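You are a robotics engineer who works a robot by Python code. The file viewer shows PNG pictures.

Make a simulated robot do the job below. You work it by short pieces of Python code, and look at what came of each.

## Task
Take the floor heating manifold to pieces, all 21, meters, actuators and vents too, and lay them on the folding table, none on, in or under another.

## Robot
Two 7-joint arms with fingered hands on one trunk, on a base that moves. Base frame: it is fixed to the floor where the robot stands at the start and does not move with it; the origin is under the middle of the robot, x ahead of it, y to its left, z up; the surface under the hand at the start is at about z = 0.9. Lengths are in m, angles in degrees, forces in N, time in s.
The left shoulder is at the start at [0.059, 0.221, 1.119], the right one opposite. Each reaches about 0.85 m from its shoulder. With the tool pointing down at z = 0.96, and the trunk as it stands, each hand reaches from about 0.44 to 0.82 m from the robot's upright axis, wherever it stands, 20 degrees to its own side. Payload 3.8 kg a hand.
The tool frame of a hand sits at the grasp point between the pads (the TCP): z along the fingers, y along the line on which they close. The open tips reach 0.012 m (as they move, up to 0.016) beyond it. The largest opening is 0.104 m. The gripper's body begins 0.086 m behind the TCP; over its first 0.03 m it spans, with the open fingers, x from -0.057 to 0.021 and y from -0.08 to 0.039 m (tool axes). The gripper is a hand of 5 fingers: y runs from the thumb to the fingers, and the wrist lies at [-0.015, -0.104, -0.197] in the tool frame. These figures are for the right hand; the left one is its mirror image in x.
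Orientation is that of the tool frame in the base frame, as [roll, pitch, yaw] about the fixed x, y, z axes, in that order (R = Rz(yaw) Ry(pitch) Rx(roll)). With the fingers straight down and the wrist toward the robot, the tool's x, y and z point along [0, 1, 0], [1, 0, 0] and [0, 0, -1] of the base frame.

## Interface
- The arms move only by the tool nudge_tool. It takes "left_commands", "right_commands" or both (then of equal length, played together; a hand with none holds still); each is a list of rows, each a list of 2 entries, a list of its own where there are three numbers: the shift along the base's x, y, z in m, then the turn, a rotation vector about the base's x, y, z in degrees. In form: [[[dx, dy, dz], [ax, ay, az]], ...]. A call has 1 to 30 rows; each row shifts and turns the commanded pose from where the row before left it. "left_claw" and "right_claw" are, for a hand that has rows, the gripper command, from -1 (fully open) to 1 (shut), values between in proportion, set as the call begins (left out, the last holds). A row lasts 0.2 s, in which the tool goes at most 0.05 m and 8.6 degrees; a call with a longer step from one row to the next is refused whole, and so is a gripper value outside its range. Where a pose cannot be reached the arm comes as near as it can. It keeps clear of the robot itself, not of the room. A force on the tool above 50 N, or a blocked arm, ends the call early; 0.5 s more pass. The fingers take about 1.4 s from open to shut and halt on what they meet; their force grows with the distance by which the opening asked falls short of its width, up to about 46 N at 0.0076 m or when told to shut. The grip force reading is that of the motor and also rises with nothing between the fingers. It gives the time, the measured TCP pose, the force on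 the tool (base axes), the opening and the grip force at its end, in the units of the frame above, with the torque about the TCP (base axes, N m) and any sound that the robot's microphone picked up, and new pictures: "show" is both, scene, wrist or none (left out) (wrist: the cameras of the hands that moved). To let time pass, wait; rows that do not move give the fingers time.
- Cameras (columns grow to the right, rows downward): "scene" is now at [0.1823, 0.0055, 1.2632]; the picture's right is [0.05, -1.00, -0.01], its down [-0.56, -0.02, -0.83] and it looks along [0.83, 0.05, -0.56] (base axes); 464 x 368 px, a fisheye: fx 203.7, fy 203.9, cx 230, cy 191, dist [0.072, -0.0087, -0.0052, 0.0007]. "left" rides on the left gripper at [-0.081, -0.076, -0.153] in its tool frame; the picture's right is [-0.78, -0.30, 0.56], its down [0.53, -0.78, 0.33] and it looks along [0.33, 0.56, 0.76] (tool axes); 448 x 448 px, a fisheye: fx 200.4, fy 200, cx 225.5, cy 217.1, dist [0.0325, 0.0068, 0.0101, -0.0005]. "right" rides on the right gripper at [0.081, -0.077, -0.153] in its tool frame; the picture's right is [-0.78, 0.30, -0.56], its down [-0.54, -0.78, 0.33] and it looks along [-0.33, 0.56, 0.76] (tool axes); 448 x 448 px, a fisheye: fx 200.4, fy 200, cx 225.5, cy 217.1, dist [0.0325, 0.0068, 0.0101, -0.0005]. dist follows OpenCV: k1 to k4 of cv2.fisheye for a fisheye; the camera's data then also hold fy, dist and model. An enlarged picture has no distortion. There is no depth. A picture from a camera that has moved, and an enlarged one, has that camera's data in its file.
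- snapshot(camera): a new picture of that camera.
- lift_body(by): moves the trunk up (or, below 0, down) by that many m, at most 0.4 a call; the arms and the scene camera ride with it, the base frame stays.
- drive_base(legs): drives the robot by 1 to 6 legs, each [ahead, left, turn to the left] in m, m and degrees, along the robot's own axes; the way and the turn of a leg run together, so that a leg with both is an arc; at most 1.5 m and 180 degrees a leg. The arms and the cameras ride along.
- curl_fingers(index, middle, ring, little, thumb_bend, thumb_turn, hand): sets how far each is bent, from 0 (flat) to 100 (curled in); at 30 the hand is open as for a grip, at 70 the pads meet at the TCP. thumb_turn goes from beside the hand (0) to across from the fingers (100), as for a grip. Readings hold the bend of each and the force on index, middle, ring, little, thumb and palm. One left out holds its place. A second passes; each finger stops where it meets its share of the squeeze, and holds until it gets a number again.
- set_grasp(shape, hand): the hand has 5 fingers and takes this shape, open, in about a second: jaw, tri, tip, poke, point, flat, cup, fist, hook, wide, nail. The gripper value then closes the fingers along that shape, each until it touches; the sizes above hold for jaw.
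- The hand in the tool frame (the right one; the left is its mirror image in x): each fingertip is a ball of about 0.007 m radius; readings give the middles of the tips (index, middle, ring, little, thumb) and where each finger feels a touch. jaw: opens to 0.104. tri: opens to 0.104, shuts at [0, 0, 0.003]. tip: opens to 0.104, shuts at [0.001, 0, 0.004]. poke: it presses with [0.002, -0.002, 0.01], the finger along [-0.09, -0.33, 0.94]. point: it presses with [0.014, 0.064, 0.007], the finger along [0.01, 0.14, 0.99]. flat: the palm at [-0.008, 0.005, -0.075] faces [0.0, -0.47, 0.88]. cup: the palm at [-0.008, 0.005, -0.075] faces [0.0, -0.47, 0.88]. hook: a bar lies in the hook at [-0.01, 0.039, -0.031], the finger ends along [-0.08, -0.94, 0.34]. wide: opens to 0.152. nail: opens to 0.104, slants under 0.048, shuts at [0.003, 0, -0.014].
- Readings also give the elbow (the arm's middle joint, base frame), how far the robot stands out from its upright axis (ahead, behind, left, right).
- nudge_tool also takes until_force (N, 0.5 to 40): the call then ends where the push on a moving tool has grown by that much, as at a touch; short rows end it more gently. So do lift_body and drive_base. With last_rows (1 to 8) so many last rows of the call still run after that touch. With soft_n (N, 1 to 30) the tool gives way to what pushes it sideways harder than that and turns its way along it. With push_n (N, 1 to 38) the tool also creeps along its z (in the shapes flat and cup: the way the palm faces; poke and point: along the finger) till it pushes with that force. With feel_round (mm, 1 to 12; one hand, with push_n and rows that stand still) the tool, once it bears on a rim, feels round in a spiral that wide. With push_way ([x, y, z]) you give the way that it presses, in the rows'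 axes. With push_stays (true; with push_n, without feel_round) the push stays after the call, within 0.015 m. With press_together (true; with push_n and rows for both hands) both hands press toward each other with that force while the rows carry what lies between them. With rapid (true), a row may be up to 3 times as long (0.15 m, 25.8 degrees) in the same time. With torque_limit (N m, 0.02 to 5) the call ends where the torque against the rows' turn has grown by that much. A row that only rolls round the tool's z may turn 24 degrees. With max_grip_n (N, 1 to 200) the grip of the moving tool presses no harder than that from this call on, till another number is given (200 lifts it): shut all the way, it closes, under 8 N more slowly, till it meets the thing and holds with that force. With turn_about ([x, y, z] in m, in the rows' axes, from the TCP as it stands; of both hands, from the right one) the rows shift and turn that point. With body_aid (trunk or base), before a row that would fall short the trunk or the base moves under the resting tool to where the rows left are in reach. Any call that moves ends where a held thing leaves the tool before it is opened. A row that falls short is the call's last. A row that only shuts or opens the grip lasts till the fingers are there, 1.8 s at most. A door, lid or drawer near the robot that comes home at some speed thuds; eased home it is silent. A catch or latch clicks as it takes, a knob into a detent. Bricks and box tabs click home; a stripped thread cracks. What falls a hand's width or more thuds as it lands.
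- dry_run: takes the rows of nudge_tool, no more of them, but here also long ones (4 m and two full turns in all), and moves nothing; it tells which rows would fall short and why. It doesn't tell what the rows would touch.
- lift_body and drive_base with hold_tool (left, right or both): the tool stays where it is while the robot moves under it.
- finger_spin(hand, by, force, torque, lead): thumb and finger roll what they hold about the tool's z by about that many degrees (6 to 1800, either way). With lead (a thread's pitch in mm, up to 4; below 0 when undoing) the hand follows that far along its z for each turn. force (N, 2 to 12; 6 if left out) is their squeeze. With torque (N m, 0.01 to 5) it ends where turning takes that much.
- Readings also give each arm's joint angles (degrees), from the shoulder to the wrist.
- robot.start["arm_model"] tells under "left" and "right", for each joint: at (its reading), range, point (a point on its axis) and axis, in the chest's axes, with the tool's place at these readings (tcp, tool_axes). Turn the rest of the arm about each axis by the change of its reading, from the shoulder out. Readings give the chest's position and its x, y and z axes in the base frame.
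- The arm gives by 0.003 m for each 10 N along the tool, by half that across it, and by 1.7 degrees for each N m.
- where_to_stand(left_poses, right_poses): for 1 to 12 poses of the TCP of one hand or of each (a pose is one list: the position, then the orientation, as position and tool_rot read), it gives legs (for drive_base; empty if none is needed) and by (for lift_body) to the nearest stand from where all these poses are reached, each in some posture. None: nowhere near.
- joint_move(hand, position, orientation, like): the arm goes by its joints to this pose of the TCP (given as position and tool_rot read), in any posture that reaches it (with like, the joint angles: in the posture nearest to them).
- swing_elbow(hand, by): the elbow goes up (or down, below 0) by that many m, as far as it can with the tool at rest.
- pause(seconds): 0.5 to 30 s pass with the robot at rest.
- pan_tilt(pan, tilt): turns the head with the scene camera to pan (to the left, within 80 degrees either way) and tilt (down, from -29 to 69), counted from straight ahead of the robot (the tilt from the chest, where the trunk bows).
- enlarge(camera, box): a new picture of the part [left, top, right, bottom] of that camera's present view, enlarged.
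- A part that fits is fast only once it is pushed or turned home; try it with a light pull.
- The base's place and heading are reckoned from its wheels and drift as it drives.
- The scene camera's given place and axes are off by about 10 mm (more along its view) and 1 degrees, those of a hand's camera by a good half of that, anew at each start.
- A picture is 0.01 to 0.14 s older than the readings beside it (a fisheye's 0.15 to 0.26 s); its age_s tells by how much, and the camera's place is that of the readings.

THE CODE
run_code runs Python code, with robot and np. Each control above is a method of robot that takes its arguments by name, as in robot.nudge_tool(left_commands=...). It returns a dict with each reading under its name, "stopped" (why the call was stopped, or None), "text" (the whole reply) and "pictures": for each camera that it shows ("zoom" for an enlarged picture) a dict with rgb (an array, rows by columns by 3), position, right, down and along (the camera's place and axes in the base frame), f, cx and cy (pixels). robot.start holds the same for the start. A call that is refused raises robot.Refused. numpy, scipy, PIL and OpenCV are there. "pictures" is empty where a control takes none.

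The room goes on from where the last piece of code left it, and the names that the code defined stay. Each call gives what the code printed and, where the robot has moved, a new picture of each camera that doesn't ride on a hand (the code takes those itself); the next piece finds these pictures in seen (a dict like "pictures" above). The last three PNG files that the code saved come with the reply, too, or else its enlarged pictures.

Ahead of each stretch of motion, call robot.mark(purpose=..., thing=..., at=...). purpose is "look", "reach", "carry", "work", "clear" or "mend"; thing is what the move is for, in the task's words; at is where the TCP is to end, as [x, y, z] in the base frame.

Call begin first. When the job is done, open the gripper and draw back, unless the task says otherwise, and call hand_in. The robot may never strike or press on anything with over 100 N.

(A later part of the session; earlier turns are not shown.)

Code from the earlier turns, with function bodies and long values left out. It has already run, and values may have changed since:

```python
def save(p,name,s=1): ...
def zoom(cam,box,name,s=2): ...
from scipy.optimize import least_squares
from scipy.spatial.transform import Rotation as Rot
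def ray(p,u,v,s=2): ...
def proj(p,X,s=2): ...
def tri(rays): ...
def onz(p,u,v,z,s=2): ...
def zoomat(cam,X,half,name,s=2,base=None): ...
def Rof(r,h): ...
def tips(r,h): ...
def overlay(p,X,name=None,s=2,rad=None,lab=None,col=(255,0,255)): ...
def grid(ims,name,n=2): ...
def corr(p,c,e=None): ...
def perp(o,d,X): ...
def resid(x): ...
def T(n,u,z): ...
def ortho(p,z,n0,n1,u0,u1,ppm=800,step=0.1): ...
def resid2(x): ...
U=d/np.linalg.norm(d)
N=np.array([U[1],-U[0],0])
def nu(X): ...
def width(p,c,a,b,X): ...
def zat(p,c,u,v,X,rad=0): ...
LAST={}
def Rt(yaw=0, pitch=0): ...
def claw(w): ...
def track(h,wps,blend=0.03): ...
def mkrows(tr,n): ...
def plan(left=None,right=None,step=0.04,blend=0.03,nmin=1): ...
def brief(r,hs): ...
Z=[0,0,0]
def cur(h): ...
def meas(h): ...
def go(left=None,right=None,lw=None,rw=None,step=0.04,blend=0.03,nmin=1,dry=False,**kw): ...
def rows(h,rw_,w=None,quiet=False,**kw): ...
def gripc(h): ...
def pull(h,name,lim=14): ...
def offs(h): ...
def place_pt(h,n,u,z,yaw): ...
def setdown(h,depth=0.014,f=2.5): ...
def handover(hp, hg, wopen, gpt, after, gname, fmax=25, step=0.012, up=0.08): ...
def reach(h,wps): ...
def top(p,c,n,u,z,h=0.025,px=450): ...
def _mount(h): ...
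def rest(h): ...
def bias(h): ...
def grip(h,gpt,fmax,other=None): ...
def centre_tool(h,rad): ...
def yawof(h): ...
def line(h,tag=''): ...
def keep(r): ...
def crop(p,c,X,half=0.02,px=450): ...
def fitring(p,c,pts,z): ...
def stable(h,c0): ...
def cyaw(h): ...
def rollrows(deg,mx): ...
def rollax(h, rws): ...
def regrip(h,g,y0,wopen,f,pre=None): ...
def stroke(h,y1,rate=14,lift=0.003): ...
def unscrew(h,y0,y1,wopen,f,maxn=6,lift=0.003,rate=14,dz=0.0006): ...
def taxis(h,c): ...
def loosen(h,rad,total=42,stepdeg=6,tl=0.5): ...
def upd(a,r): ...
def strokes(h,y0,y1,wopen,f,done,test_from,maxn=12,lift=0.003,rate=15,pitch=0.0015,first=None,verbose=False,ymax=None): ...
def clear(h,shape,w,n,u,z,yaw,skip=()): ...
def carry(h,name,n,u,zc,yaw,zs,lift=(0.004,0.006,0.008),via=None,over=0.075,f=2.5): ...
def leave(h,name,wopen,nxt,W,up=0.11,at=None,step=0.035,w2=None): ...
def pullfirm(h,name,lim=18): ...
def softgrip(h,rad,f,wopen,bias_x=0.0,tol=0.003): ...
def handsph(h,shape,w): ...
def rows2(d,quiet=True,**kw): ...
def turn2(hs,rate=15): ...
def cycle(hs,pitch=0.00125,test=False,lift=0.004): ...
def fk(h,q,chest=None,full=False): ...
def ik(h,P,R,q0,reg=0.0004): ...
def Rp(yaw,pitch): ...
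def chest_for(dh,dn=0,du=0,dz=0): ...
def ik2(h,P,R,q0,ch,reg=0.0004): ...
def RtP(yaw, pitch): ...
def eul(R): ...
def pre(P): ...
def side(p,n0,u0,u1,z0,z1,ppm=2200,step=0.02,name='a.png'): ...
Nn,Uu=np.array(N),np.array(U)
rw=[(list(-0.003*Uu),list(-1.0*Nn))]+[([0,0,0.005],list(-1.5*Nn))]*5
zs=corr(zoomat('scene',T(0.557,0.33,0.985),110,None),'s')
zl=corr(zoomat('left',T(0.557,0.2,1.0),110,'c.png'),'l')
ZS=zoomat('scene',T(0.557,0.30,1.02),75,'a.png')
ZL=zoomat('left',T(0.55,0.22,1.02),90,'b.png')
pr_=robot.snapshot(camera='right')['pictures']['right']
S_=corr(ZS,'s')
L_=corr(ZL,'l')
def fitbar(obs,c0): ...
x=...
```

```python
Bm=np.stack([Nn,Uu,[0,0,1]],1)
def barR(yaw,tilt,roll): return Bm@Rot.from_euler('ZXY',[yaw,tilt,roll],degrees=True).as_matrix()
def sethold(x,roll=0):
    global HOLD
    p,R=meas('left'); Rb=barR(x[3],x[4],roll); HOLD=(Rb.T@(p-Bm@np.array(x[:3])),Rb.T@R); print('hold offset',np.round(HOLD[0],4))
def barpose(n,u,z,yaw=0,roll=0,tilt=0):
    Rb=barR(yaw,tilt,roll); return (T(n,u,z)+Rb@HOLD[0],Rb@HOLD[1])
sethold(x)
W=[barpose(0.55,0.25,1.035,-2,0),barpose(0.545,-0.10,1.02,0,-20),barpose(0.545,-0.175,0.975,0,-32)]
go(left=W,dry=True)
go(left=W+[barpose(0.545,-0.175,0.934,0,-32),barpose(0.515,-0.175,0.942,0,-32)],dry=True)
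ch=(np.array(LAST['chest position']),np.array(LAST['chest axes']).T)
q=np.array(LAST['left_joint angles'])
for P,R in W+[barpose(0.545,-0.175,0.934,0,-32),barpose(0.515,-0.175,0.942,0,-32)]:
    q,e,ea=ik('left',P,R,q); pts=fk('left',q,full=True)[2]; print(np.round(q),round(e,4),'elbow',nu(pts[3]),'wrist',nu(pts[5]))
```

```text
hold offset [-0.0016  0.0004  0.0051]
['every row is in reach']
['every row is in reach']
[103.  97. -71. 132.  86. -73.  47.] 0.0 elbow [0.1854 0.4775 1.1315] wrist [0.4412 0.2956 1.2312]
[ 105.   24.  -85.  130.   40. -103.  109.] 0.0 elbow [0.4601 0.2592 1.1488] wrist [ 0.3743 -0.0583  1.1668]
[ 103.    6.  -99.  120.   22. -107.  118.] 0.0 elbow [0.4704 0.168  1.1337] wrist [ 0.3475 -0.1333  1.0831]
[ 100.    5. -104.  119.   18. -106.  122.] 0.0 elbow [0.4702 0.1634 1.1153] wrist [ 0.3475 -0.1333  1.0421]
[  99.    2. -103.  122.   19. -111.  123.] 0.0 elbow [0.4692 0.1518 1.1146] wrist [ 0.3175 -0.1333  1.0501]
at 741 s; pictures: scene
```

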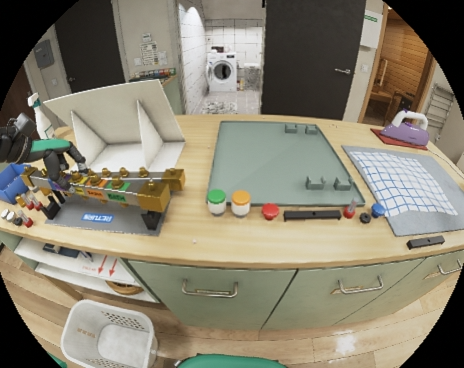

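```python
robot.mark(purpose='carry',thing='return bar',at=list(barpose(0.545,-0.175,0.934,0,-32)[0]))
W=[barpose(0.55,0.25,1.038,-3,0),barpose(0.545,-0.10,1.028,0,-20),barpose(0.543,-0.175,0.992,0,-32)]
r=go(left=W,step=0.025,blend=0.06); line('left'); print(LAST['left_torque'])
ZS=zoomat('scene',T(0.545,-0.175,0.985),140,'a.png')
ZL=zoomat('left',T(0.545,-0.28,0.985),120,'b.png')
ZR=zoomat('right',T(0.545,-0.33,0.985),90,'c.png')
```

```text
t=746.1 stop=None
  left nuz=[ 0.5415 -0.1762  0.9937] yaw=5.8 F=[0.3, 0.4, -10.3] T=[0.03, 0.01, 0.05] w=0.0196 gf=29.3 ff=[11.4, 13.4, 0.1, 0.2, 30.3, 0.0]
  left_touch: [[-0.0089, 0.0127, 0.0037], [0.0084, 0.0144, 0.0038], -, -, [0.0013, -0.018, 0.0029]] | left joints allow a turn about the tool's z of: [140.0, -50.0]
 t=746.1 None [ 0.5415 -0.1762  0.9937] yaw 5.8 F [0.3, 0.4, -10.3] Tz 0.05 w 0.0196 [11.4, 13.4, 0.1, 0.2, 30.3] [-0.009   0.0164  0.0079  0.018   0.0015 -0.0229] 
[0.03, 0.01, 0.05]
at 746 s; pictures: scene, a.png, b.png, c.png
```

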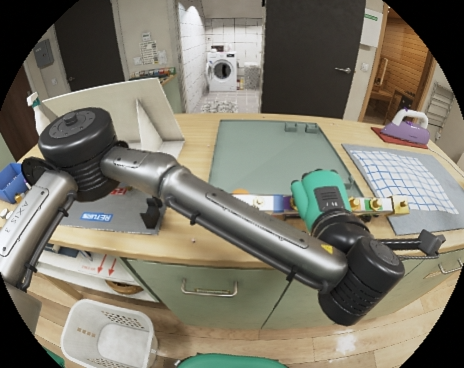

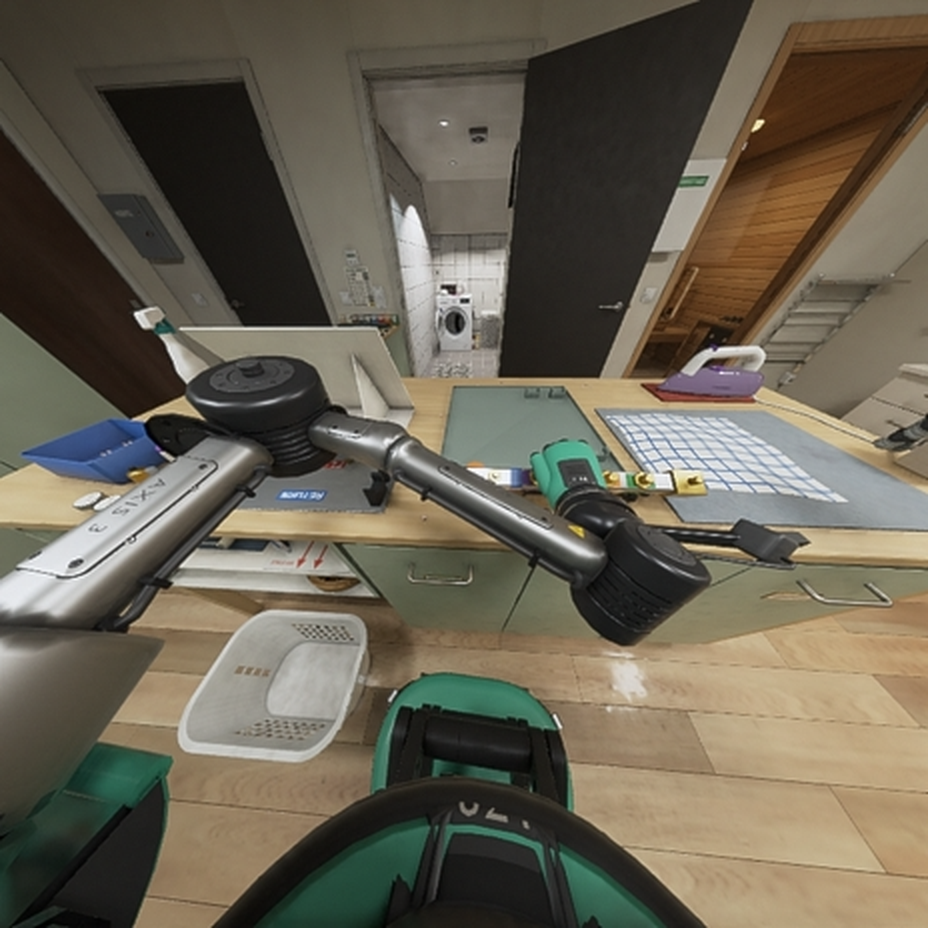

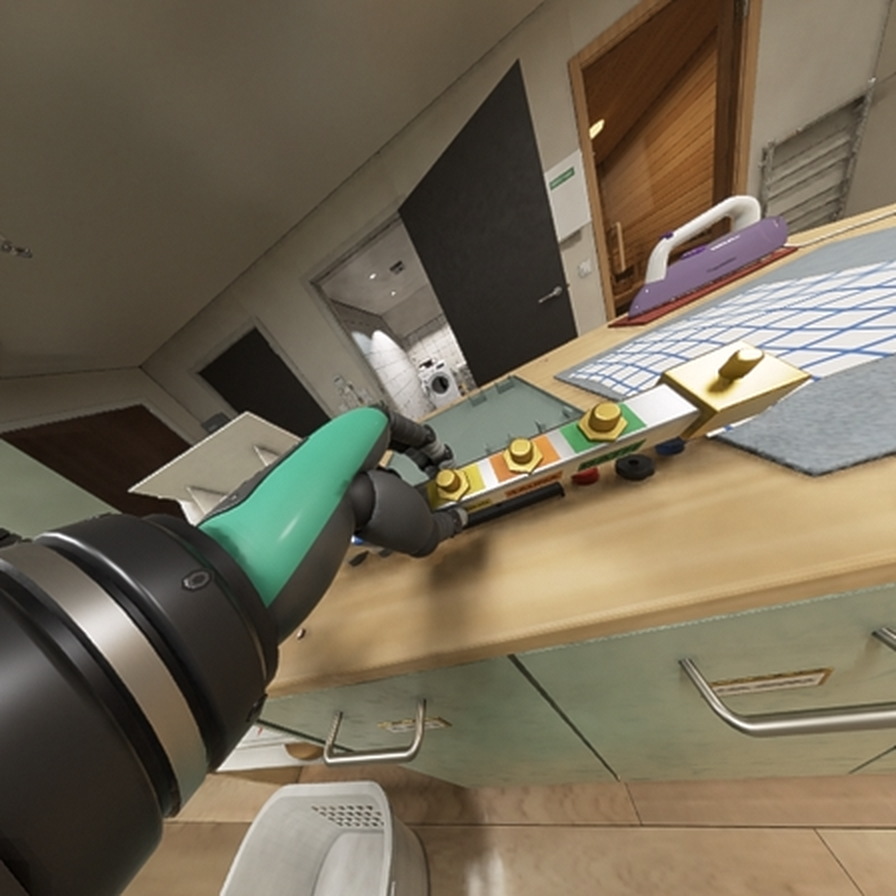

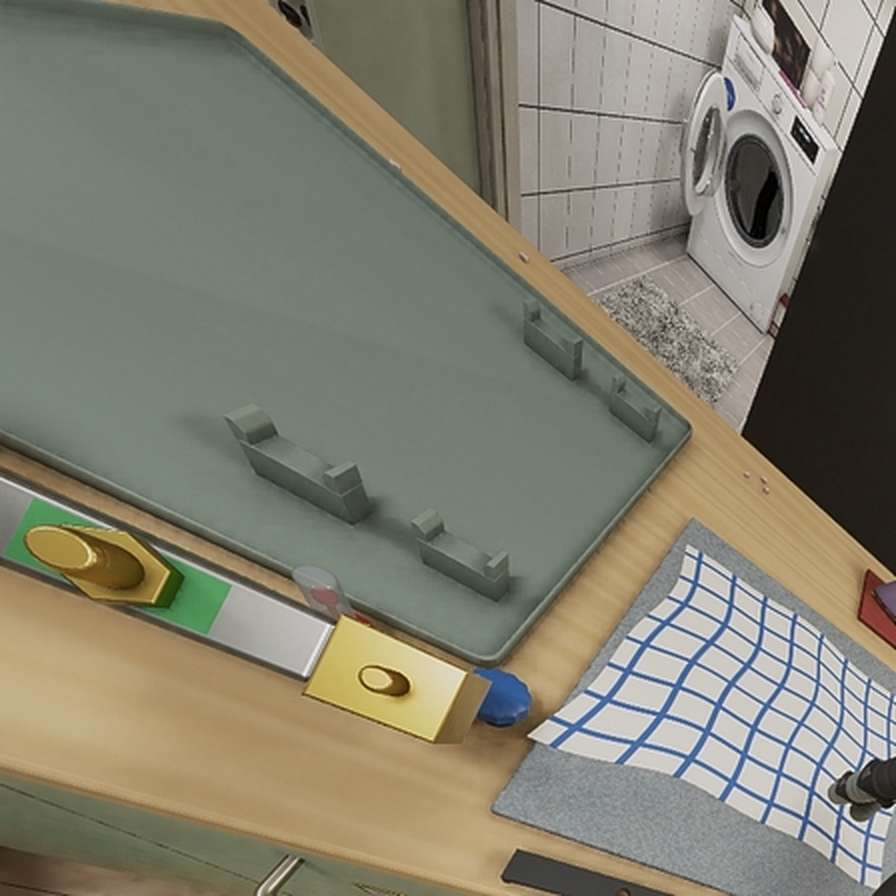

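```python
def fitbar2(obs,x0,rollprior=None):
    def f(x):
        R=barR(*x[3:6]); c=Bm@np.array(x[:3])
        e=[]
        for p,s,hh,uv in obs:
            X=c+R@np.array([0,s,hh]); o,d=ray(p,*uv); e+=list(np.cross(X-o,d)*1000)
        e.append((x[5]-x0[5])*0.3)
        return np.array(e)
    s=least_squares(f,x0); print(np.round(s.x,4),np.round(np.linalg.norm(s.fun[:-1].reshape(-1,3),axis=1),1)); return s.x
S_=corr(ZS,'s'); L_=corr(ZL,'l'); R_=corr(ZR,'r')
obs=[(L_,-0.009,0.033,(449,478)),(L_,-0.065,0.033,(519,447)),(L_,-0.121,0.033,(602,412)),(L_,-0.199,0.034,(749,355)),(R_,-0.121,0.033,(60,549)),(R_,-0.199,0.034,(375,678))]
x=fitbar2(obs,[0.543,-0.175,0.99,0,0,-32])
for a,b in (((602,412),(60,549)),((749,355),(375,678))):
    X,e=tri([ray(L_,*a),ray(R_,*b)]); print(nu(X),e)
print(nu(tips(LAST,'left')[4]),nu(tips(LAST,'left')[:2].mean(0)))
ZS=zoomat('scene',T(0.545,-0.175,0.985),105,None); S_=corr(ZS,'s')
ortho(S_,1.0,0.46,0.64,-0.44,0.08,ppm=2200,step=0.02).save('a.png')
```

```text
[  0.546   -0.1738   0.9865   1.0471   1.8031 -32.0709] [1.9 0.8 1.8 0.8 1.8 0.7]
[ 0.5297 -0.295   1.0119] [np.float64(1.2), np.float64(1.2)]
[ 0.5321 -0.374   1.0081] [np.float64(0.2), np.float64(0.2)]
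[ 0.5241 -0.1773  0.9784] [ 0.5581 -0.176   0.9997]
at 746 s; pictures: a.png
```

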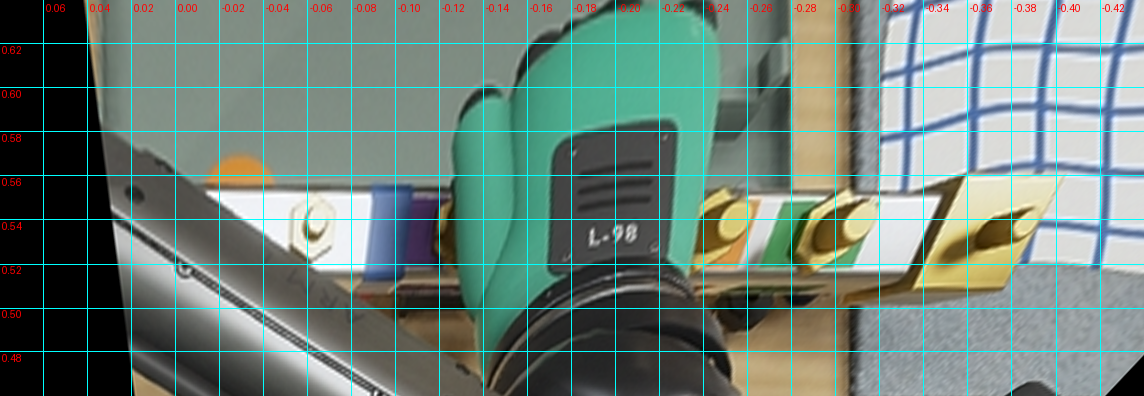

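```python
p,R=cur('left')
dR=Rot.from_rotvec(-1.5*Nn+np.array([0,0,-0.7]),degrees=True).as_matrix()
W=[(p+np.array([0,0,-0.038])-0.001*Nn,dR@R)]
r=go(left=W,step=0.008); line('left')
if not r['stopped']:
    r=rows('left',[([0,0,-0.002],Z)]*14,until_force=6,quiet=True); line('left'); print(LAST['left_torque'])
ZL=zoomat('left',T(0.545,-0.28,0.94),110,'b.png')
ZR=zoomat('right',T(0.545,-0.33,0.93),90,'c.png')
```

```text
t=748.1 stop=None
  left nuz=[ 0.5409 -0.1753  0.9574] yaw=6.0 F=[-0.6, 0.7, -10.0] T=[0.0, 0.0, -0.03] w=0.0204 gf=29.9 ff=[11.8, 12.3, 0.0, 0.0, 29.3, 0.0]
  left_touch: [[-0.0082, 0.0141, 0.0024], [0.0079, 0.014, 0.0042], -, -, [0.0006, -0.018, 0.0027]] | left joints allow a turn about the tool's z of: [180.0, -50.0]
 t=748.1 None [ 0.5409 -0.1753  0.9574] yaw 6.0 F [-0.6, 0.7, -10.0] Tz -0.03 w 0.0204 [11.8, 12.3, 0.0, 0.0, 29.3] [-0.0075  0.0179  0.0079  0.018   0.0001 -0.0227] 
 t=750.6 stopped in row 10 (left hand): the force on the tool changed by as muc [ 0.5381 -0.173   0.943 ] yaw 5.8 F [-0.5, -0.1, -8.7] Tz -0.03 w 0.0204 [12.1, 13.2, 0.1, 0.0, 29.9] [-0.0084  0.0182  0.0079  0.018  -0.0017 -0.0226] 
[0.09, -0.01, -0.03]
at 751 s; pictures: scene, b.png, c.png
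```

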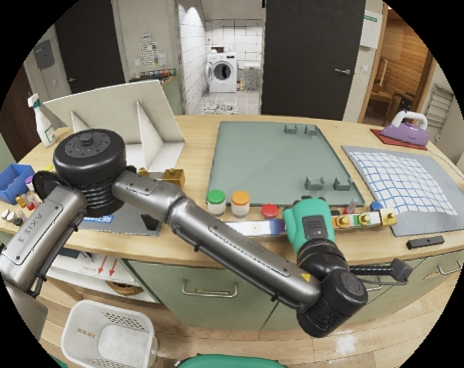

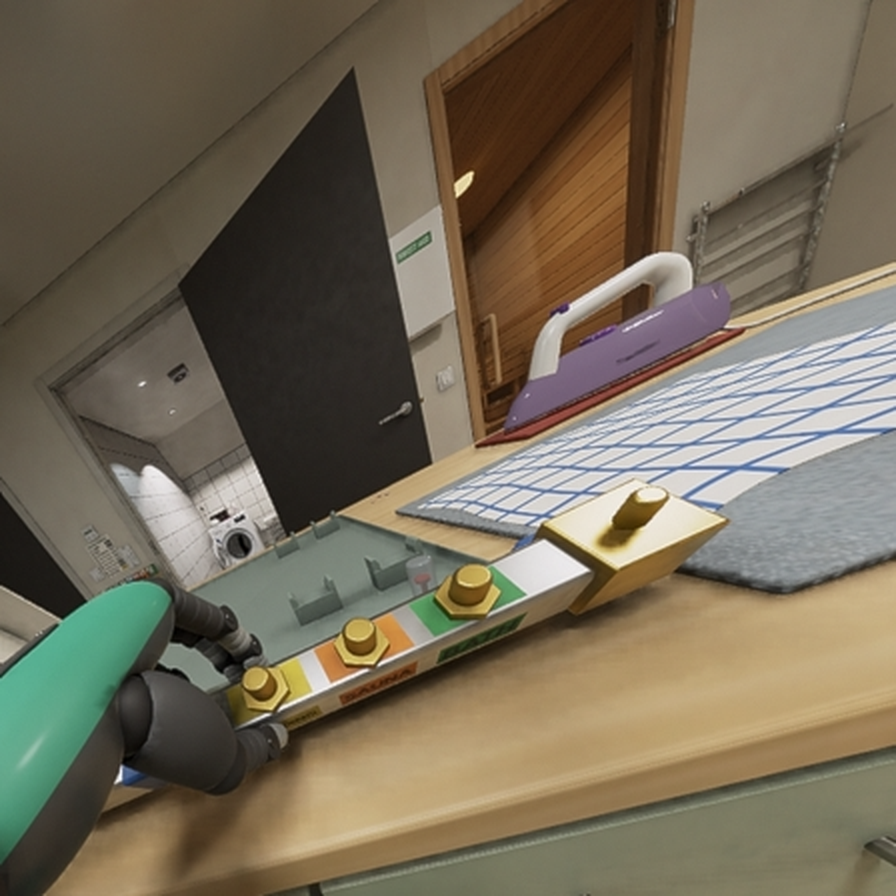

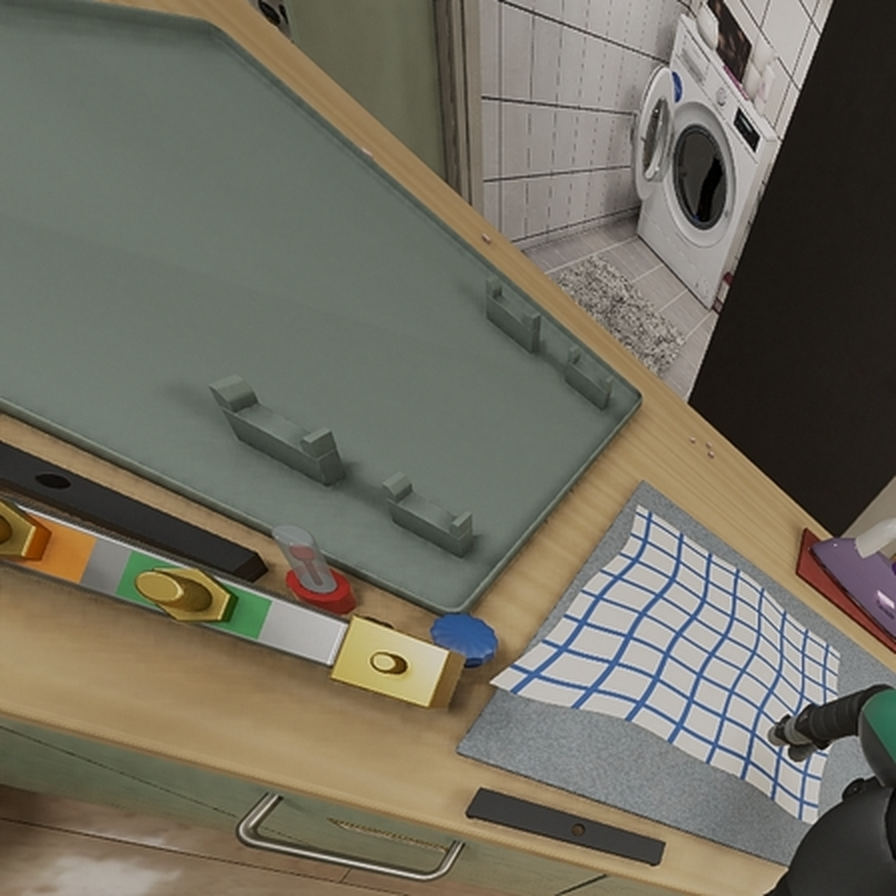

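```python
L_=corr(ZL,'l'); R_=corr(ZR,'r')
obs=[(L_,-0.009,0.033,(258,679)),(L_,-0.065,0.033,(358,630)),(L_,-0.121,0.033,(472,577)),(L_,-0.199,0.034,(651,495)),(R_,-0.121,0.033,(158,585)),(R_,-0.199,0.034,(383,661))]
x=fitbar2(obs,[0.543,-0.175,0.94,0,0,-32])
r=rows('left',[([0,0,-0.0012],Z)]*3+[(Z,Z)]*2,quiet=True); line('left'); print(LAST['left_torque'],nu(tips(LAST,'left')[4]))
```

```text
[  0.5404  -0.1737   0.9378   5.4721   0.3132 -32.0897] [1.2 0.4 0.3 1.1 1.4 0.5]
 t=751.7 None [ 0.5383 -0.1733  0.9428] yaw 5.9 F [-1.4, -1.1, -4.3] Tz 0.02 w 0.0204 [12.4, 13.6, 3.2, 0.0, 29.6] [-0.0084  0.0182  0.0079  0.018  -0.0003 -0.0212] 
[0.14, -0.04, 0.02] [ 0.5221 -0.1761  0.929 ]
at 752 s; pictures: scene
```

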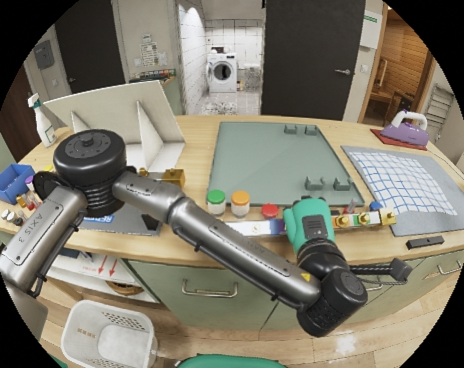

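```python
robot.mark(purpose='mend',thing='return bar',at=list(meas('left')[0]+0.002*Nn))
rw=[([0,0,0.004],Z),([0,0,0.004],[0,0,-0.5])]+[(list(0.0005*Nn),[0,0,-1.2])]*4+[(Z,[0,0,-0.3]),(Z,Z)]
r=rows('left',rw,quiet=True); line('left'); print(LAST['left_torque'])
ZL=zoomat('left',T(0.545,-0.28,0.94),110,'b.png')
ZR=zoomat('right',T(0.545,-0.33,0.93),90,'c.png')
```

```text
t=753.4 None [ 0.5401 -0.175   0.947 ] yaw 0.5 F [-0.7, 0.4, -10.0] Tz -0.01 w 0.0203 [11.6, 13.4, 0.0, 0.0, 30.1] [-0.0084  0.0182  0.0079  0.018  -0.0003 -0.0212] 
[0.04, 0.01, -0.01]
at 753 s; pictures: scene, b.png, c.png
```

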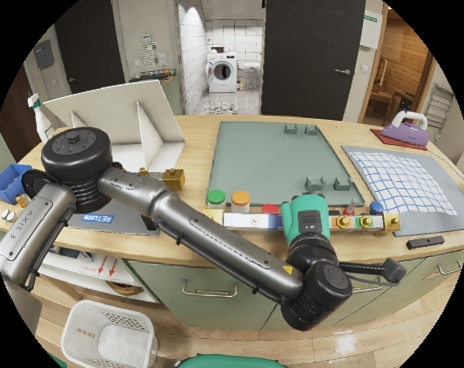

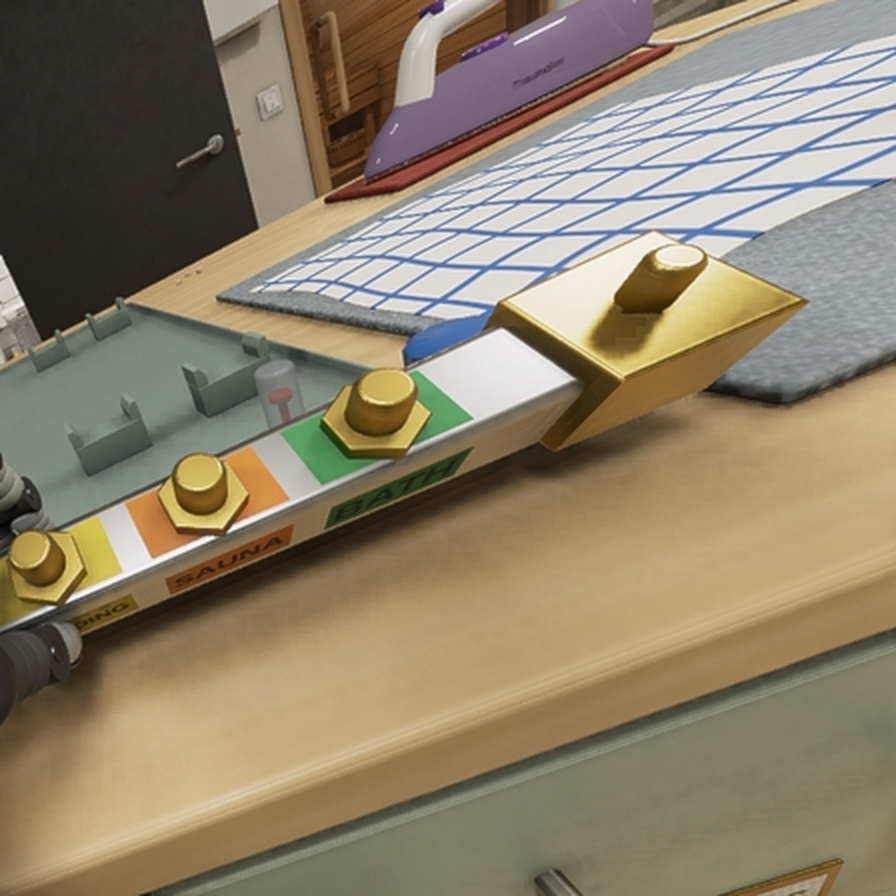

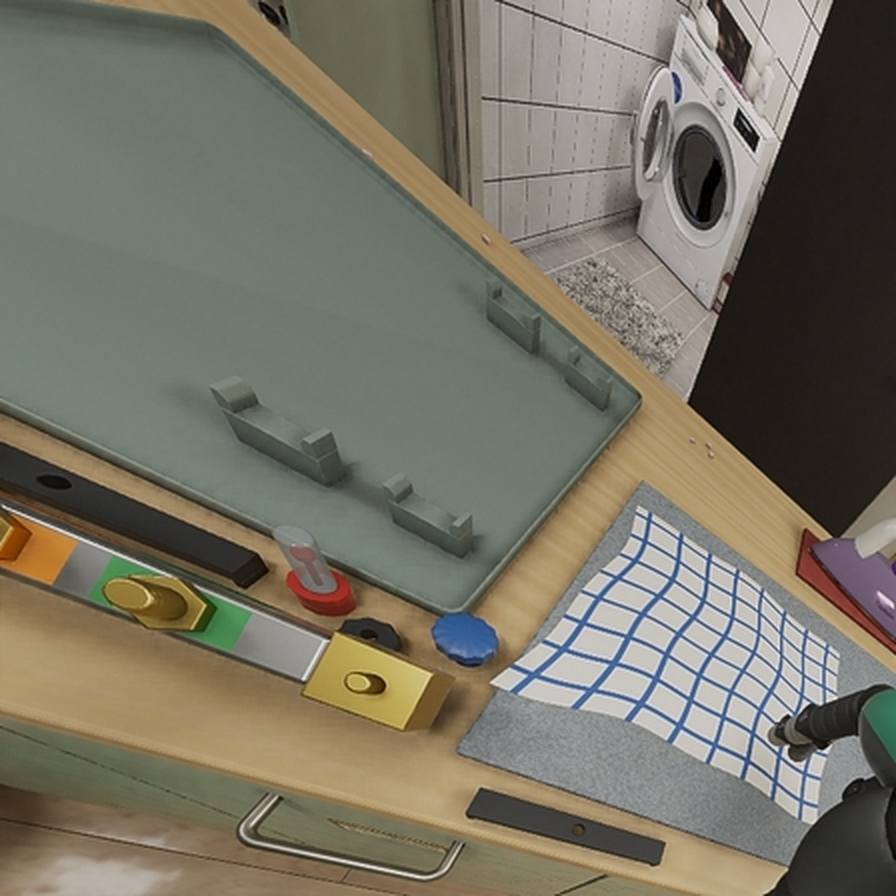

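```python
L_=corr(ZL,'l'); R_=corr(ZR,'r')
obs=[(L_,-0.009,0.033,(30,548)),(L_,-0.065,0.033,(199,470)),(L_,-0.121,0.033,(387,386)),(L_,-0.199,0.034,(680,257)),(R_,-0.121,0.033,(127,593)),(R_,-0.199,0.034,(358,681))]
x=fitbar2(obs,[0.543,-0.175,0.94,0,0,-32])
if abs(x[3])<1.5:
    robot.mark(purpose='carry',thing='return bar',at=list(meas('left')[0]-[0,0,0.005]))
    r=rows('left',[([0,0,-0.002],Z)]*4+[(Z,Z)]*2,quiet=True); line('left'); print(LAST['left_torque'],nu(tips(LAST,'left')[4]))
```

```text
[  0.5401  -0.1746   0.9443   0.3402   1.2099 -32.0818] [1.  0.3 0.7 1.6 1.6 1.4]
 t=754.8 None [ 0.54   -0.1749  0.9416] yaw 0.1 F [-0.8, 0.1, -3.0] Tz 0.07 w 0.0208 [12.2, 14.7, 4.8, 0.1, 30.3] [-0.0095  0.0176  0.0079  0.018  -0.0003 -0.0212] 
[0.14, -0.12, 0.07] [ 0.5237 -0.1761  0.9278]
at 755 s; pictures: scene
```

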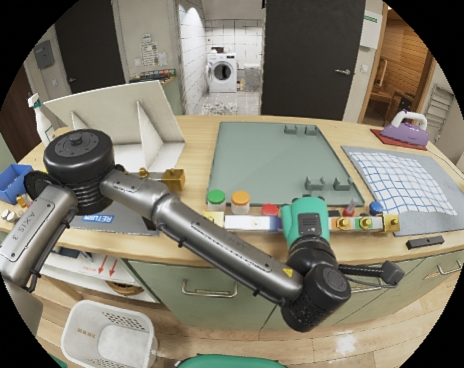

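```python
print(LAST['left_touch'])
robot.mark(purpose='clear',thing='return bar',at=list(meas('left')[0]-0.034*Nn+[0,0,0.01]))
rw=[(list(-0.001*Nn+[0,0,0.002]),Z)]*2+[(list(-0.004*Nn+[0,0,0.0005]),Z)]*8
a={'left_commands':[[[float(v) for v in d],[float(v) for v in t]] for d,t in rw]}
print(robot.dry_run(**a)['text'].split('\n')[0])
r=rows('left',rw,w=0.062,quiet=True); line('left'); print(LAST['left_torque'],nu(tips(LAST,'left')[4]))
ZL=zoomat('left',T(0.52,-0.24,0.92),130,'b.png')
ZR=zoomat('right',T(0.545,-0.33,0.93),90,'c.png')
```

```text
[[-0.0097, 0.0146, 0.0038], [0.0078, 0.0136, 0.0032], [0.0315, 0.0005, -0.0424], None, [0.0004, -0.0176, 0.0029]]
every row is in reach
 t=757.7 None [ 0.5081 -0.1739  0.9463] yaw 0.1 F [-0.1, 0.1, 0.4] Tz 0.0 w 0.0624 [0.0, 0.0, 0.0, 0.1, 0.0] [-0.01    0.0376  0.0083  0.0382  0.0003 -0.0396] 
[0.03, -0.04, 0.0] [ 0.4758 -0.1743  0.9233]
at 758 s; pictures: scene, b.png, c.png
```

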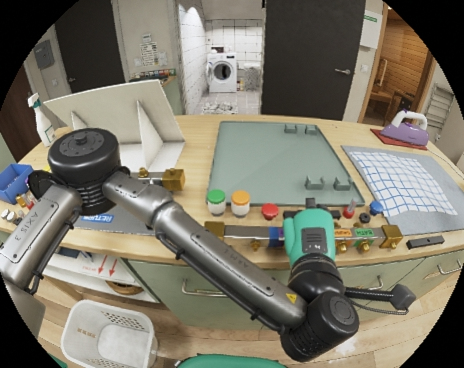

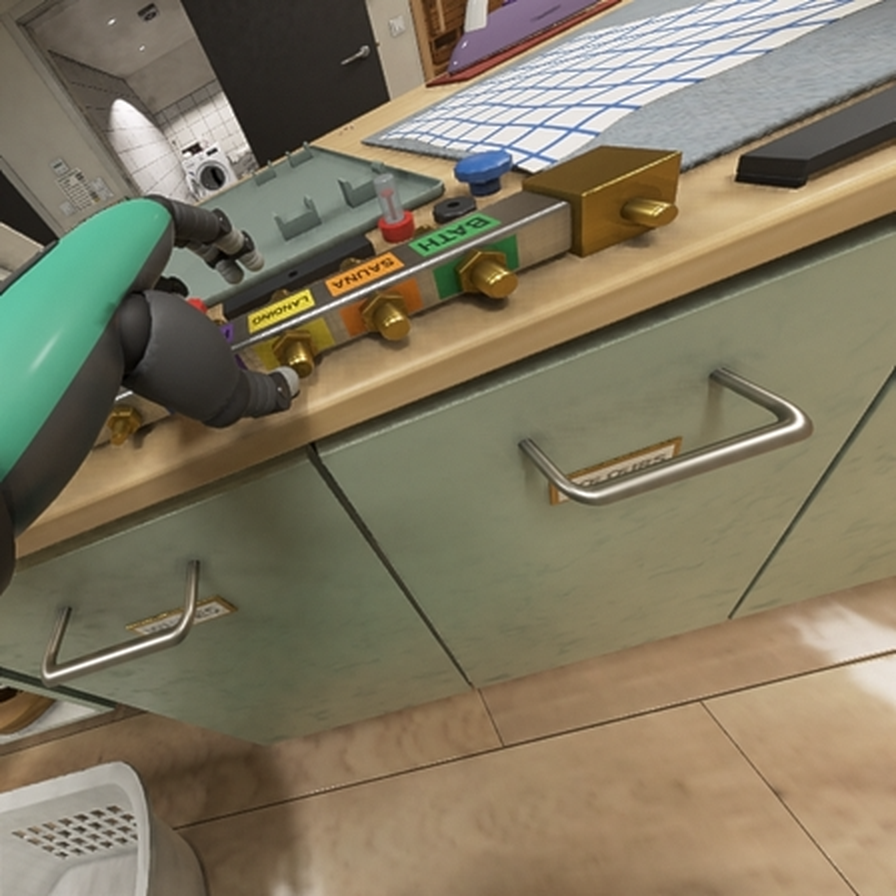

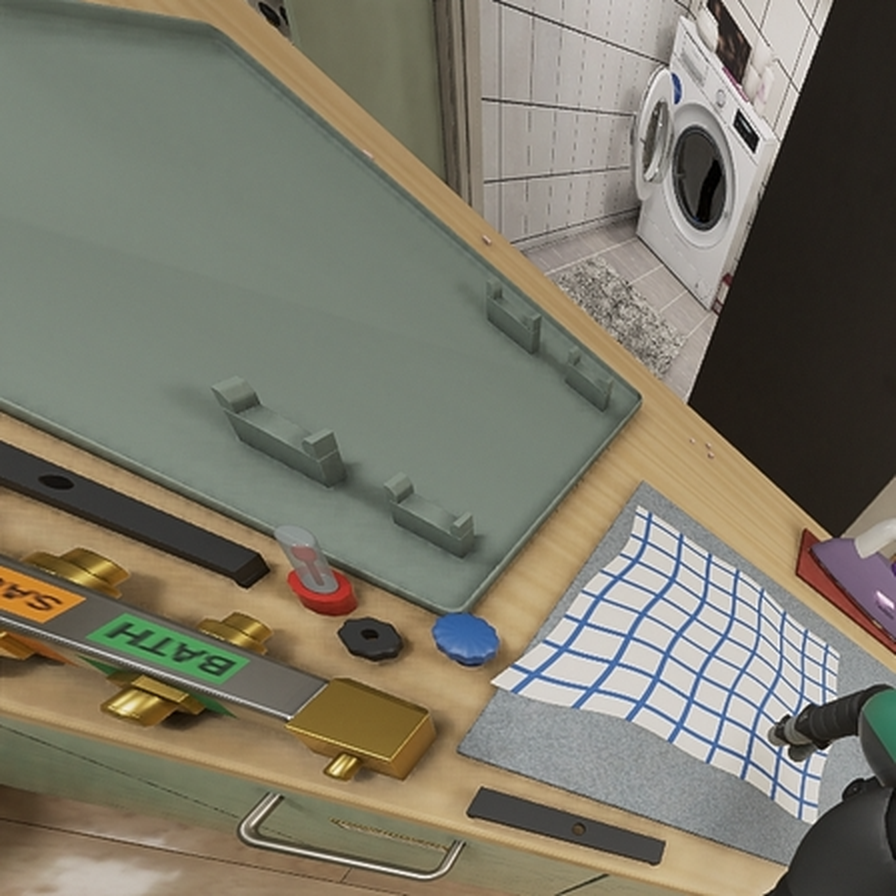

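```python
L_=corr(ZL,'l'); R_=corr(ZR,'r')
for a,b in (((503,285),(120,707)),((668,213),(336,772))):
    X,e=tri([ray(L_,*a),ray(R_,*b)]); print(nu(X),e)
print('outlet tip',nu(onz(ray(R_,252,622),0.926)) if False else '')
robot.mark(purpose='reach',thing='flow bar',at=list(T(0.654,0.328,0.954)))
p=cur('left')[0]
W=[(p+[0,0,0.06]-0.008*Nn,None),(T(0.55,0.0,1.06),Rt(0,12)),(T(0.654,0.328,1.04),Rt(0))]
if go(left=W,dry=True): r=go(left=W,step=0.04,blend=0.04)
zl=zoomat('left',T(0.64,0.27,0.96),130,None)
ortho(corr(zl,'l'),0.967,0.56,0.74,0.08,0.58,ppm=2400,step=0.02).save('b.png')
zs=corr(robot.snapshot(camera='scene')['pictures']['scene'],'s')
zs=corr(zoomat('scene',T(0.53,-0.17,0.92),125,'c.png'),'s')
ortho(zs,0.92,0.44,0.68,-0.46,0.14,ppm=2000,step=0.02).save('a.png')
```

```text
[ 0.482  -0.2937  0.9237] [np.float64(2.9), np.float64(2.9)]
[ 0.4815 -0.373   0.9229] [np.float64(1.8), np.float64(1.8)]
outlet tip 
['every row is in reach']
t=761.3 stop=None
  left nuz=[0.6557 0.3278 1.0384] yaw=-0.4 F=[0.1, 0.3, -0.1] T=[0.0, 0.03, -0.04] w=0.0624 gf=0.0 ff=[0.1, 0.1, 0.0, 0.0, 0.1, 0.0]
  left joints allow a turn about the tool's z of: [110.0, -140.0]
at 761 s; pictures: scene, b.png, c.png, a.png
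```

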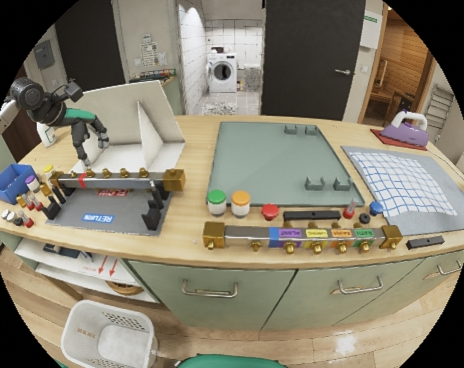

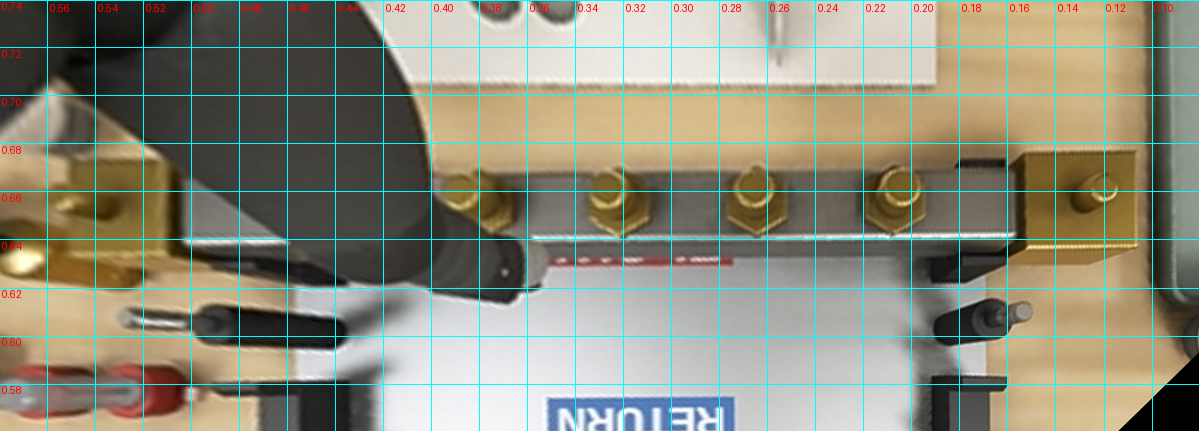

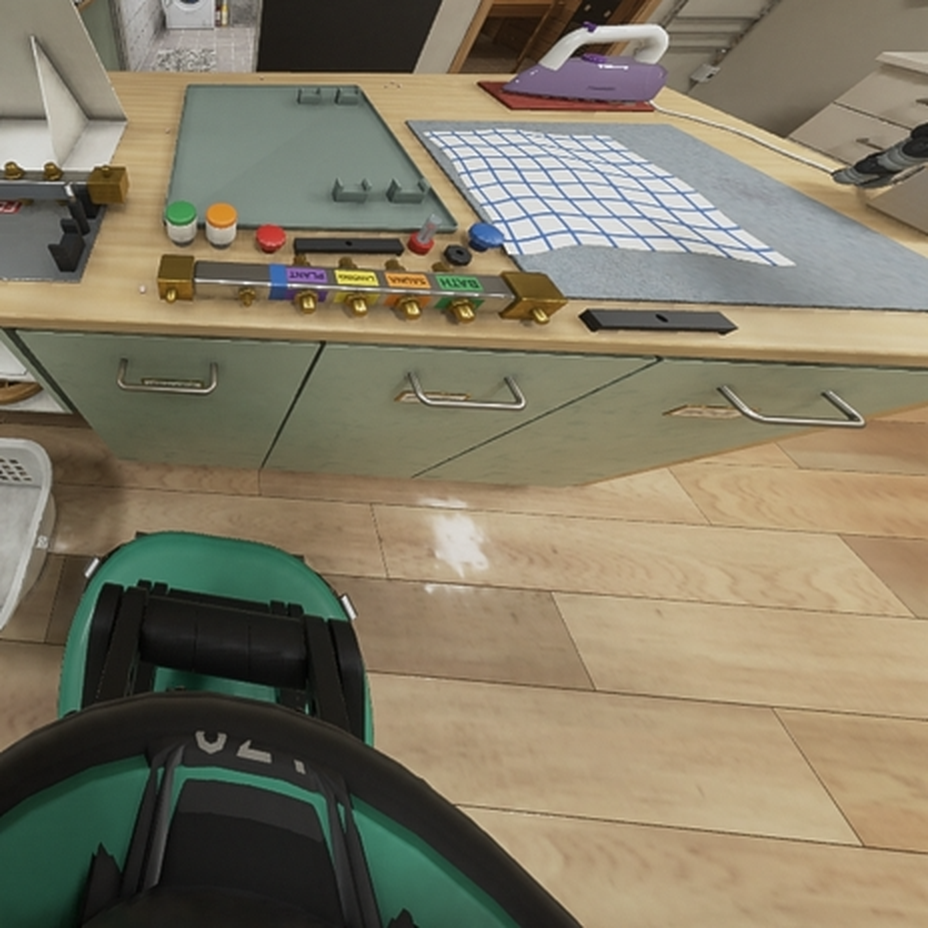

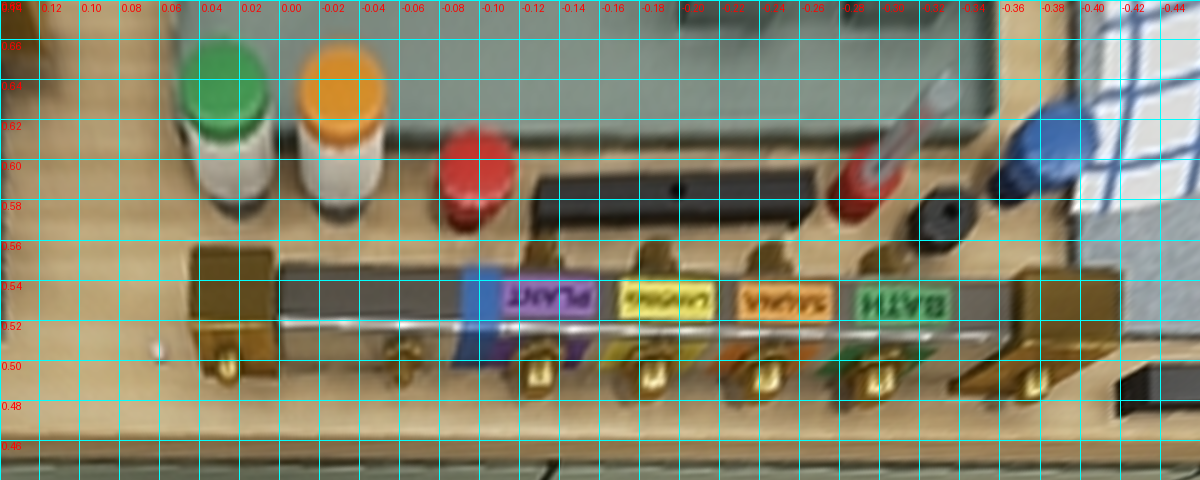

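```python
HOLD=(np.array([0,0,0.004]),barR(0,0,0).T@Rt(0))
PS=[barpose(0.654,0.328,0.95),barpose(0.755,0.126,1.0,92,-32),barpose(0.755,0.126,0.938,92,-32),barpose(0.754,0.093,0.945,92,-32),barpose(0.754,0.085,1.01,92,-32)]
r=robot.where_to_stand(left_poses=[[float(v) for v in P]+eul(R) for P,R in PS]) if False else None
try:
    r=robot.where_to_stand(left_poses=[[float(v) for v in P]+eul(R) for P,R in PS]); print(r['text'])
except Exception as ex: print(ex)
bx,by,bh=LAST['robot x, y, heading']; cp0=np.array(LAST['chest position']); ca0=np.array(LAST['chest axes']).T
print(nu(np.array([bx,by,0])),cp0,LAST['trunk travel left (down, up)'],LAST['left_joint angles'])
for dh,dn,du in ((0,0,0),(-8,0,0),(-14,0,0),(0,0,-0.08),(-8,0,-0.06),(0,0.03,0)):
    ch=chest_for(dh,dn,du); print(dh,dn,du)
    for P,R in PS:
        q,e,ea=ik2('left',P,R,np.array([100,5,-110,50,60,-110,125.]) if nu(P)[1]<0.3 else np.array(LAST['left_joint angles']),ch); print('    ',np.round(q).astype(int).tolist(),'OK' if e<0.001 else 'X %.3f %.0f'%(e,ea))
```

```text
legs: [[0.075, -0.15, 0.0]]
by: -0.1
[ 0.1028 -0.0355  0.    ] [ 0.1064 -0.074   1.1298] [-0.204, 0.253] [97.2, 81.2, -68.7, 105.4, 78.0, -75.3, 26.9]
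0 0 0
     [90, 85, -75, 109, 73, -63, 31] OK
     [103, -18, -146, 8, 82, -114, 105] OK
     [96, -16, -122, 11, 58, -113, 111] X 0.003 1
     [98, -20, -134, 11, 72, -114, 112] X 0.009 3
     [104, -22, -146, 8, 83, -114, 105] X 0.006 4
-8 0 0
     [92, 99, -78, 115, 75, -60, 31] OK
     [121, 1, -146, 49, 92, -114, 126] X 0.001 1
     [112, 1, -142, 44, 87, -114, 129] OK
     [111, -5, -146, 38, 92, -114, 127] OK
     [121, -3, -146, 46, 95, -114, 125] X 0.004 4
-14 0 0
     [94, 110, -81, 118, 77, -59, 29] OK
     [126, 13, -146, 62, 92, -114, 132] X 0.002 2
     [117, 11, -144, 57, 89, -114, 136] OK
     [117, 6, -146, 53, 94, -114, 135] X 0.001 1
     [126, 7, -146, 59, 95, -114, 132] X 0.004 5
0 0 -0.08
     [90, 89, -76, 100, 81, -59, 16] OK
     [115, 3, -134, 44, 75, -114, 119] OK
     [106, 4, -126, 41, 66, -114, 122] OK
     [106, -3, -131, 35, 71, -114, 120] OK
     [115, -6, -141, 35, 83, -114, 116] OK
-8 0 -0.06
     [93, 103, -80, 107, 81, -58, 19] OK
     [123, 12, -142, 58, 85, -114, 127] OK
     [114, 14, -136, 56, 78, -114, 131] OK
     [114, 7, -140, 51, 84, -114, 130] OK
     [123, 4, -146, 52, 91, -114, 126] OK
0 0.03 0
     [90, 90, -76, 116, 73, -62, 33] OK
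     [120, -9, -146, 46, 95, -114, 125] OK
     [111, -9, -143, 41, 89, -114, 128] OK
     [110, -15, -146, 35, 94, -114, 126] X 0.001 1
     [121, -14, -146, 42, 98, -114, 124] X 0.004 4
at 761 s; pictures: scene
```

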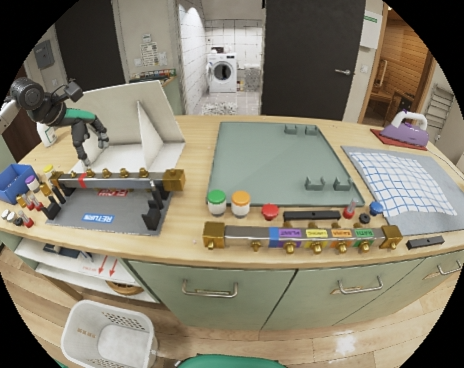

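```python
def segd(a,b,c,d):
    A=a+np.linspace(0,1,30)[:,None]*(b-a); C=c+np.linspace(0,1,30)[:,None]*(d-c); return np.linalg.norm(A[:,None]-C[None],axis=2).min()
for dn,du in ((0.02,-0.15),(0.02,-0.21),(0.0,-0.21)):
    ch=chest_for(0,dn,du); print(dn,du); q=np.array(LAST['left_joint angles'])
    for a in [(0.654+dn,0.328+du,1.05,0,0),(0.69,0.12,1.05,30,-5),(0.72,0.12,1.05,60,-12),(0.755,0.126,1.03,92,-22),(0.755,0.126,0.99,92,-32),(0.755,0.126,0.938,92,-32),(0.754,0.093,0.945,92,-32),(0.754,0.085,1.01,92,-28)]:
        P,R=barpose(*a); q,e,ea=ik2('left',P,R,q,ch); pts=fk('left',q,ch,full=True)[2]
        c=T(*a[:3]); ax=barR(a[3],0,a[4])[:,1]
        print('   ',np.round(q).astype(int).tolist(),'OK' if e<0.001 else 'X %.3f %.0f'%(e,ea),'elbow',nu(pts[3]),'d fore %.3f upper %.3f'%(segd(c-0.22*ax,c+0.22*ax,pts[3],pts[5]),segd(c-0.22*ax,c+0.22*ax,pts[1],pts[3])))
```

```text
0.02 -0.15
    [99, 80, -68, 105, 78, -78, 27] OK elbow [0.2862 0.3126 1.1333] d fore 0.227 upper 0.397
    [100, 67, -71, 111, 56, -96, 69] OK elbow [0.3484 0.2839 1.1352] d fore 0.217 upper 0.248
    [106, 51, -81, 98, 45, -114, 94] OK elbow [0.4105 0.2316 1.1497] d fore 0.143 upper 0.155
    [123, 24, -123, 63, 71, -114, 119] OK elbow [0.4613 0.1136 1.2189] d fore 0.184 upper 0.203
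    [119, 18, -131, 62, 69, -114, 124] OK elbow [0.4737 0.0891 1.1986] d fore 0.196 upper 0.219
    [113, 17, -131, 61, 68, -111, 128] OK elbow [0.4806 0.0843 1.1713] d fore 0.208 upper 0.242
    [113, 13, -130, 58, 70, -114, 128] OK elbow [0.4837 0.0635 1.1705] d fore 0.202 upper 0.232
    [122, 13, -132, 60, 77, -114, 124] OK elbow [0.4723 0.0648 1.2159] d fore 0.193 upper 0.215
0.02 -0.21
    [99, 80, -68, 105, 78, -78, 27] OK elbow [0.2862 0.2526 1.1333] d fore 0.227 upper 0.397
    [99, 74, -70, 108, 58, -90, 62] OK elbow [0.3161 0.2411 1.133 ] d fore 0.226 upper 0.285
    [101, 58, -75, 98, 42, -110, 86] OK elbow [0.3849 0.1975 1.1356] d fore 0.157 upper 0.171
    [120, 33, -116, 66, 59, -114, 114] OK elbow [0.4505 0.0967 1.2008] d fore 0.175 upper 0.192
    [116, 29, -123, 66, 57, -114, 120] OK elbow [0.4631 0.0779 1.184 ] d fore 0.191 upper 0.211
    [111, 28, -124, 64, 57, -111, 124] OK elbow [0.4694 0.0732 1.1586] d fore 0.206 upper 0.235
    [111, 24, -123, 63, 59, -114, 125] OK elbow [0.4749 0.0549 1.1617] d fore 0.200 upper 0.227
    [121, 24, -126, 65, 67, -114, 121] OK elbow [0.4646 0.0555 1.2072] d fore 0.190 upper 0.210
0.0 -0.21
    [99, 80, -68, 105, 78, -78, 27] OK elbow [0.2662 0.2526 1.1333] d fore 0.227 upper 0.397
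    [100, 71, -71, 104, 57, -89, 60] OK elbow [0.3113 0.2337 1.1334] d fore 0.226 upper 0.292
    [102, 55, -76, 93, 41, -108, 85] OK elbow [0.3765 0.187  1.1373] d fore 0.166 upper 0.181
    [114, 30, -108, 57, 52, -114, 108] OK elbow [0.4425 0.0811 1.181 ] d fore 0.166 upper 0.181
    [110, 26, -115, 57, 49, -114, 114] OK elbow [0.4517 0.0654 1.1612] d fore 0.180 upper 0.198
    [105, 25, -116, 55, 49, -111, 118] OK elbow [0.4556 0.0604 1.1356] d fore 0.198 upper 0.221
    [105, 22, -115, 54, 50, -114, 119] OK elbow [0.4605 0.042  1.1386] d fore 0.191 upper 0.212
    [116, 22, -120, 56, 60, -114, 116] OK elbow [0.4536 0.0426 1.1869] d fore 0.180 upper 0.197
at 761 s; pictures: none, as the robot has not moved
```

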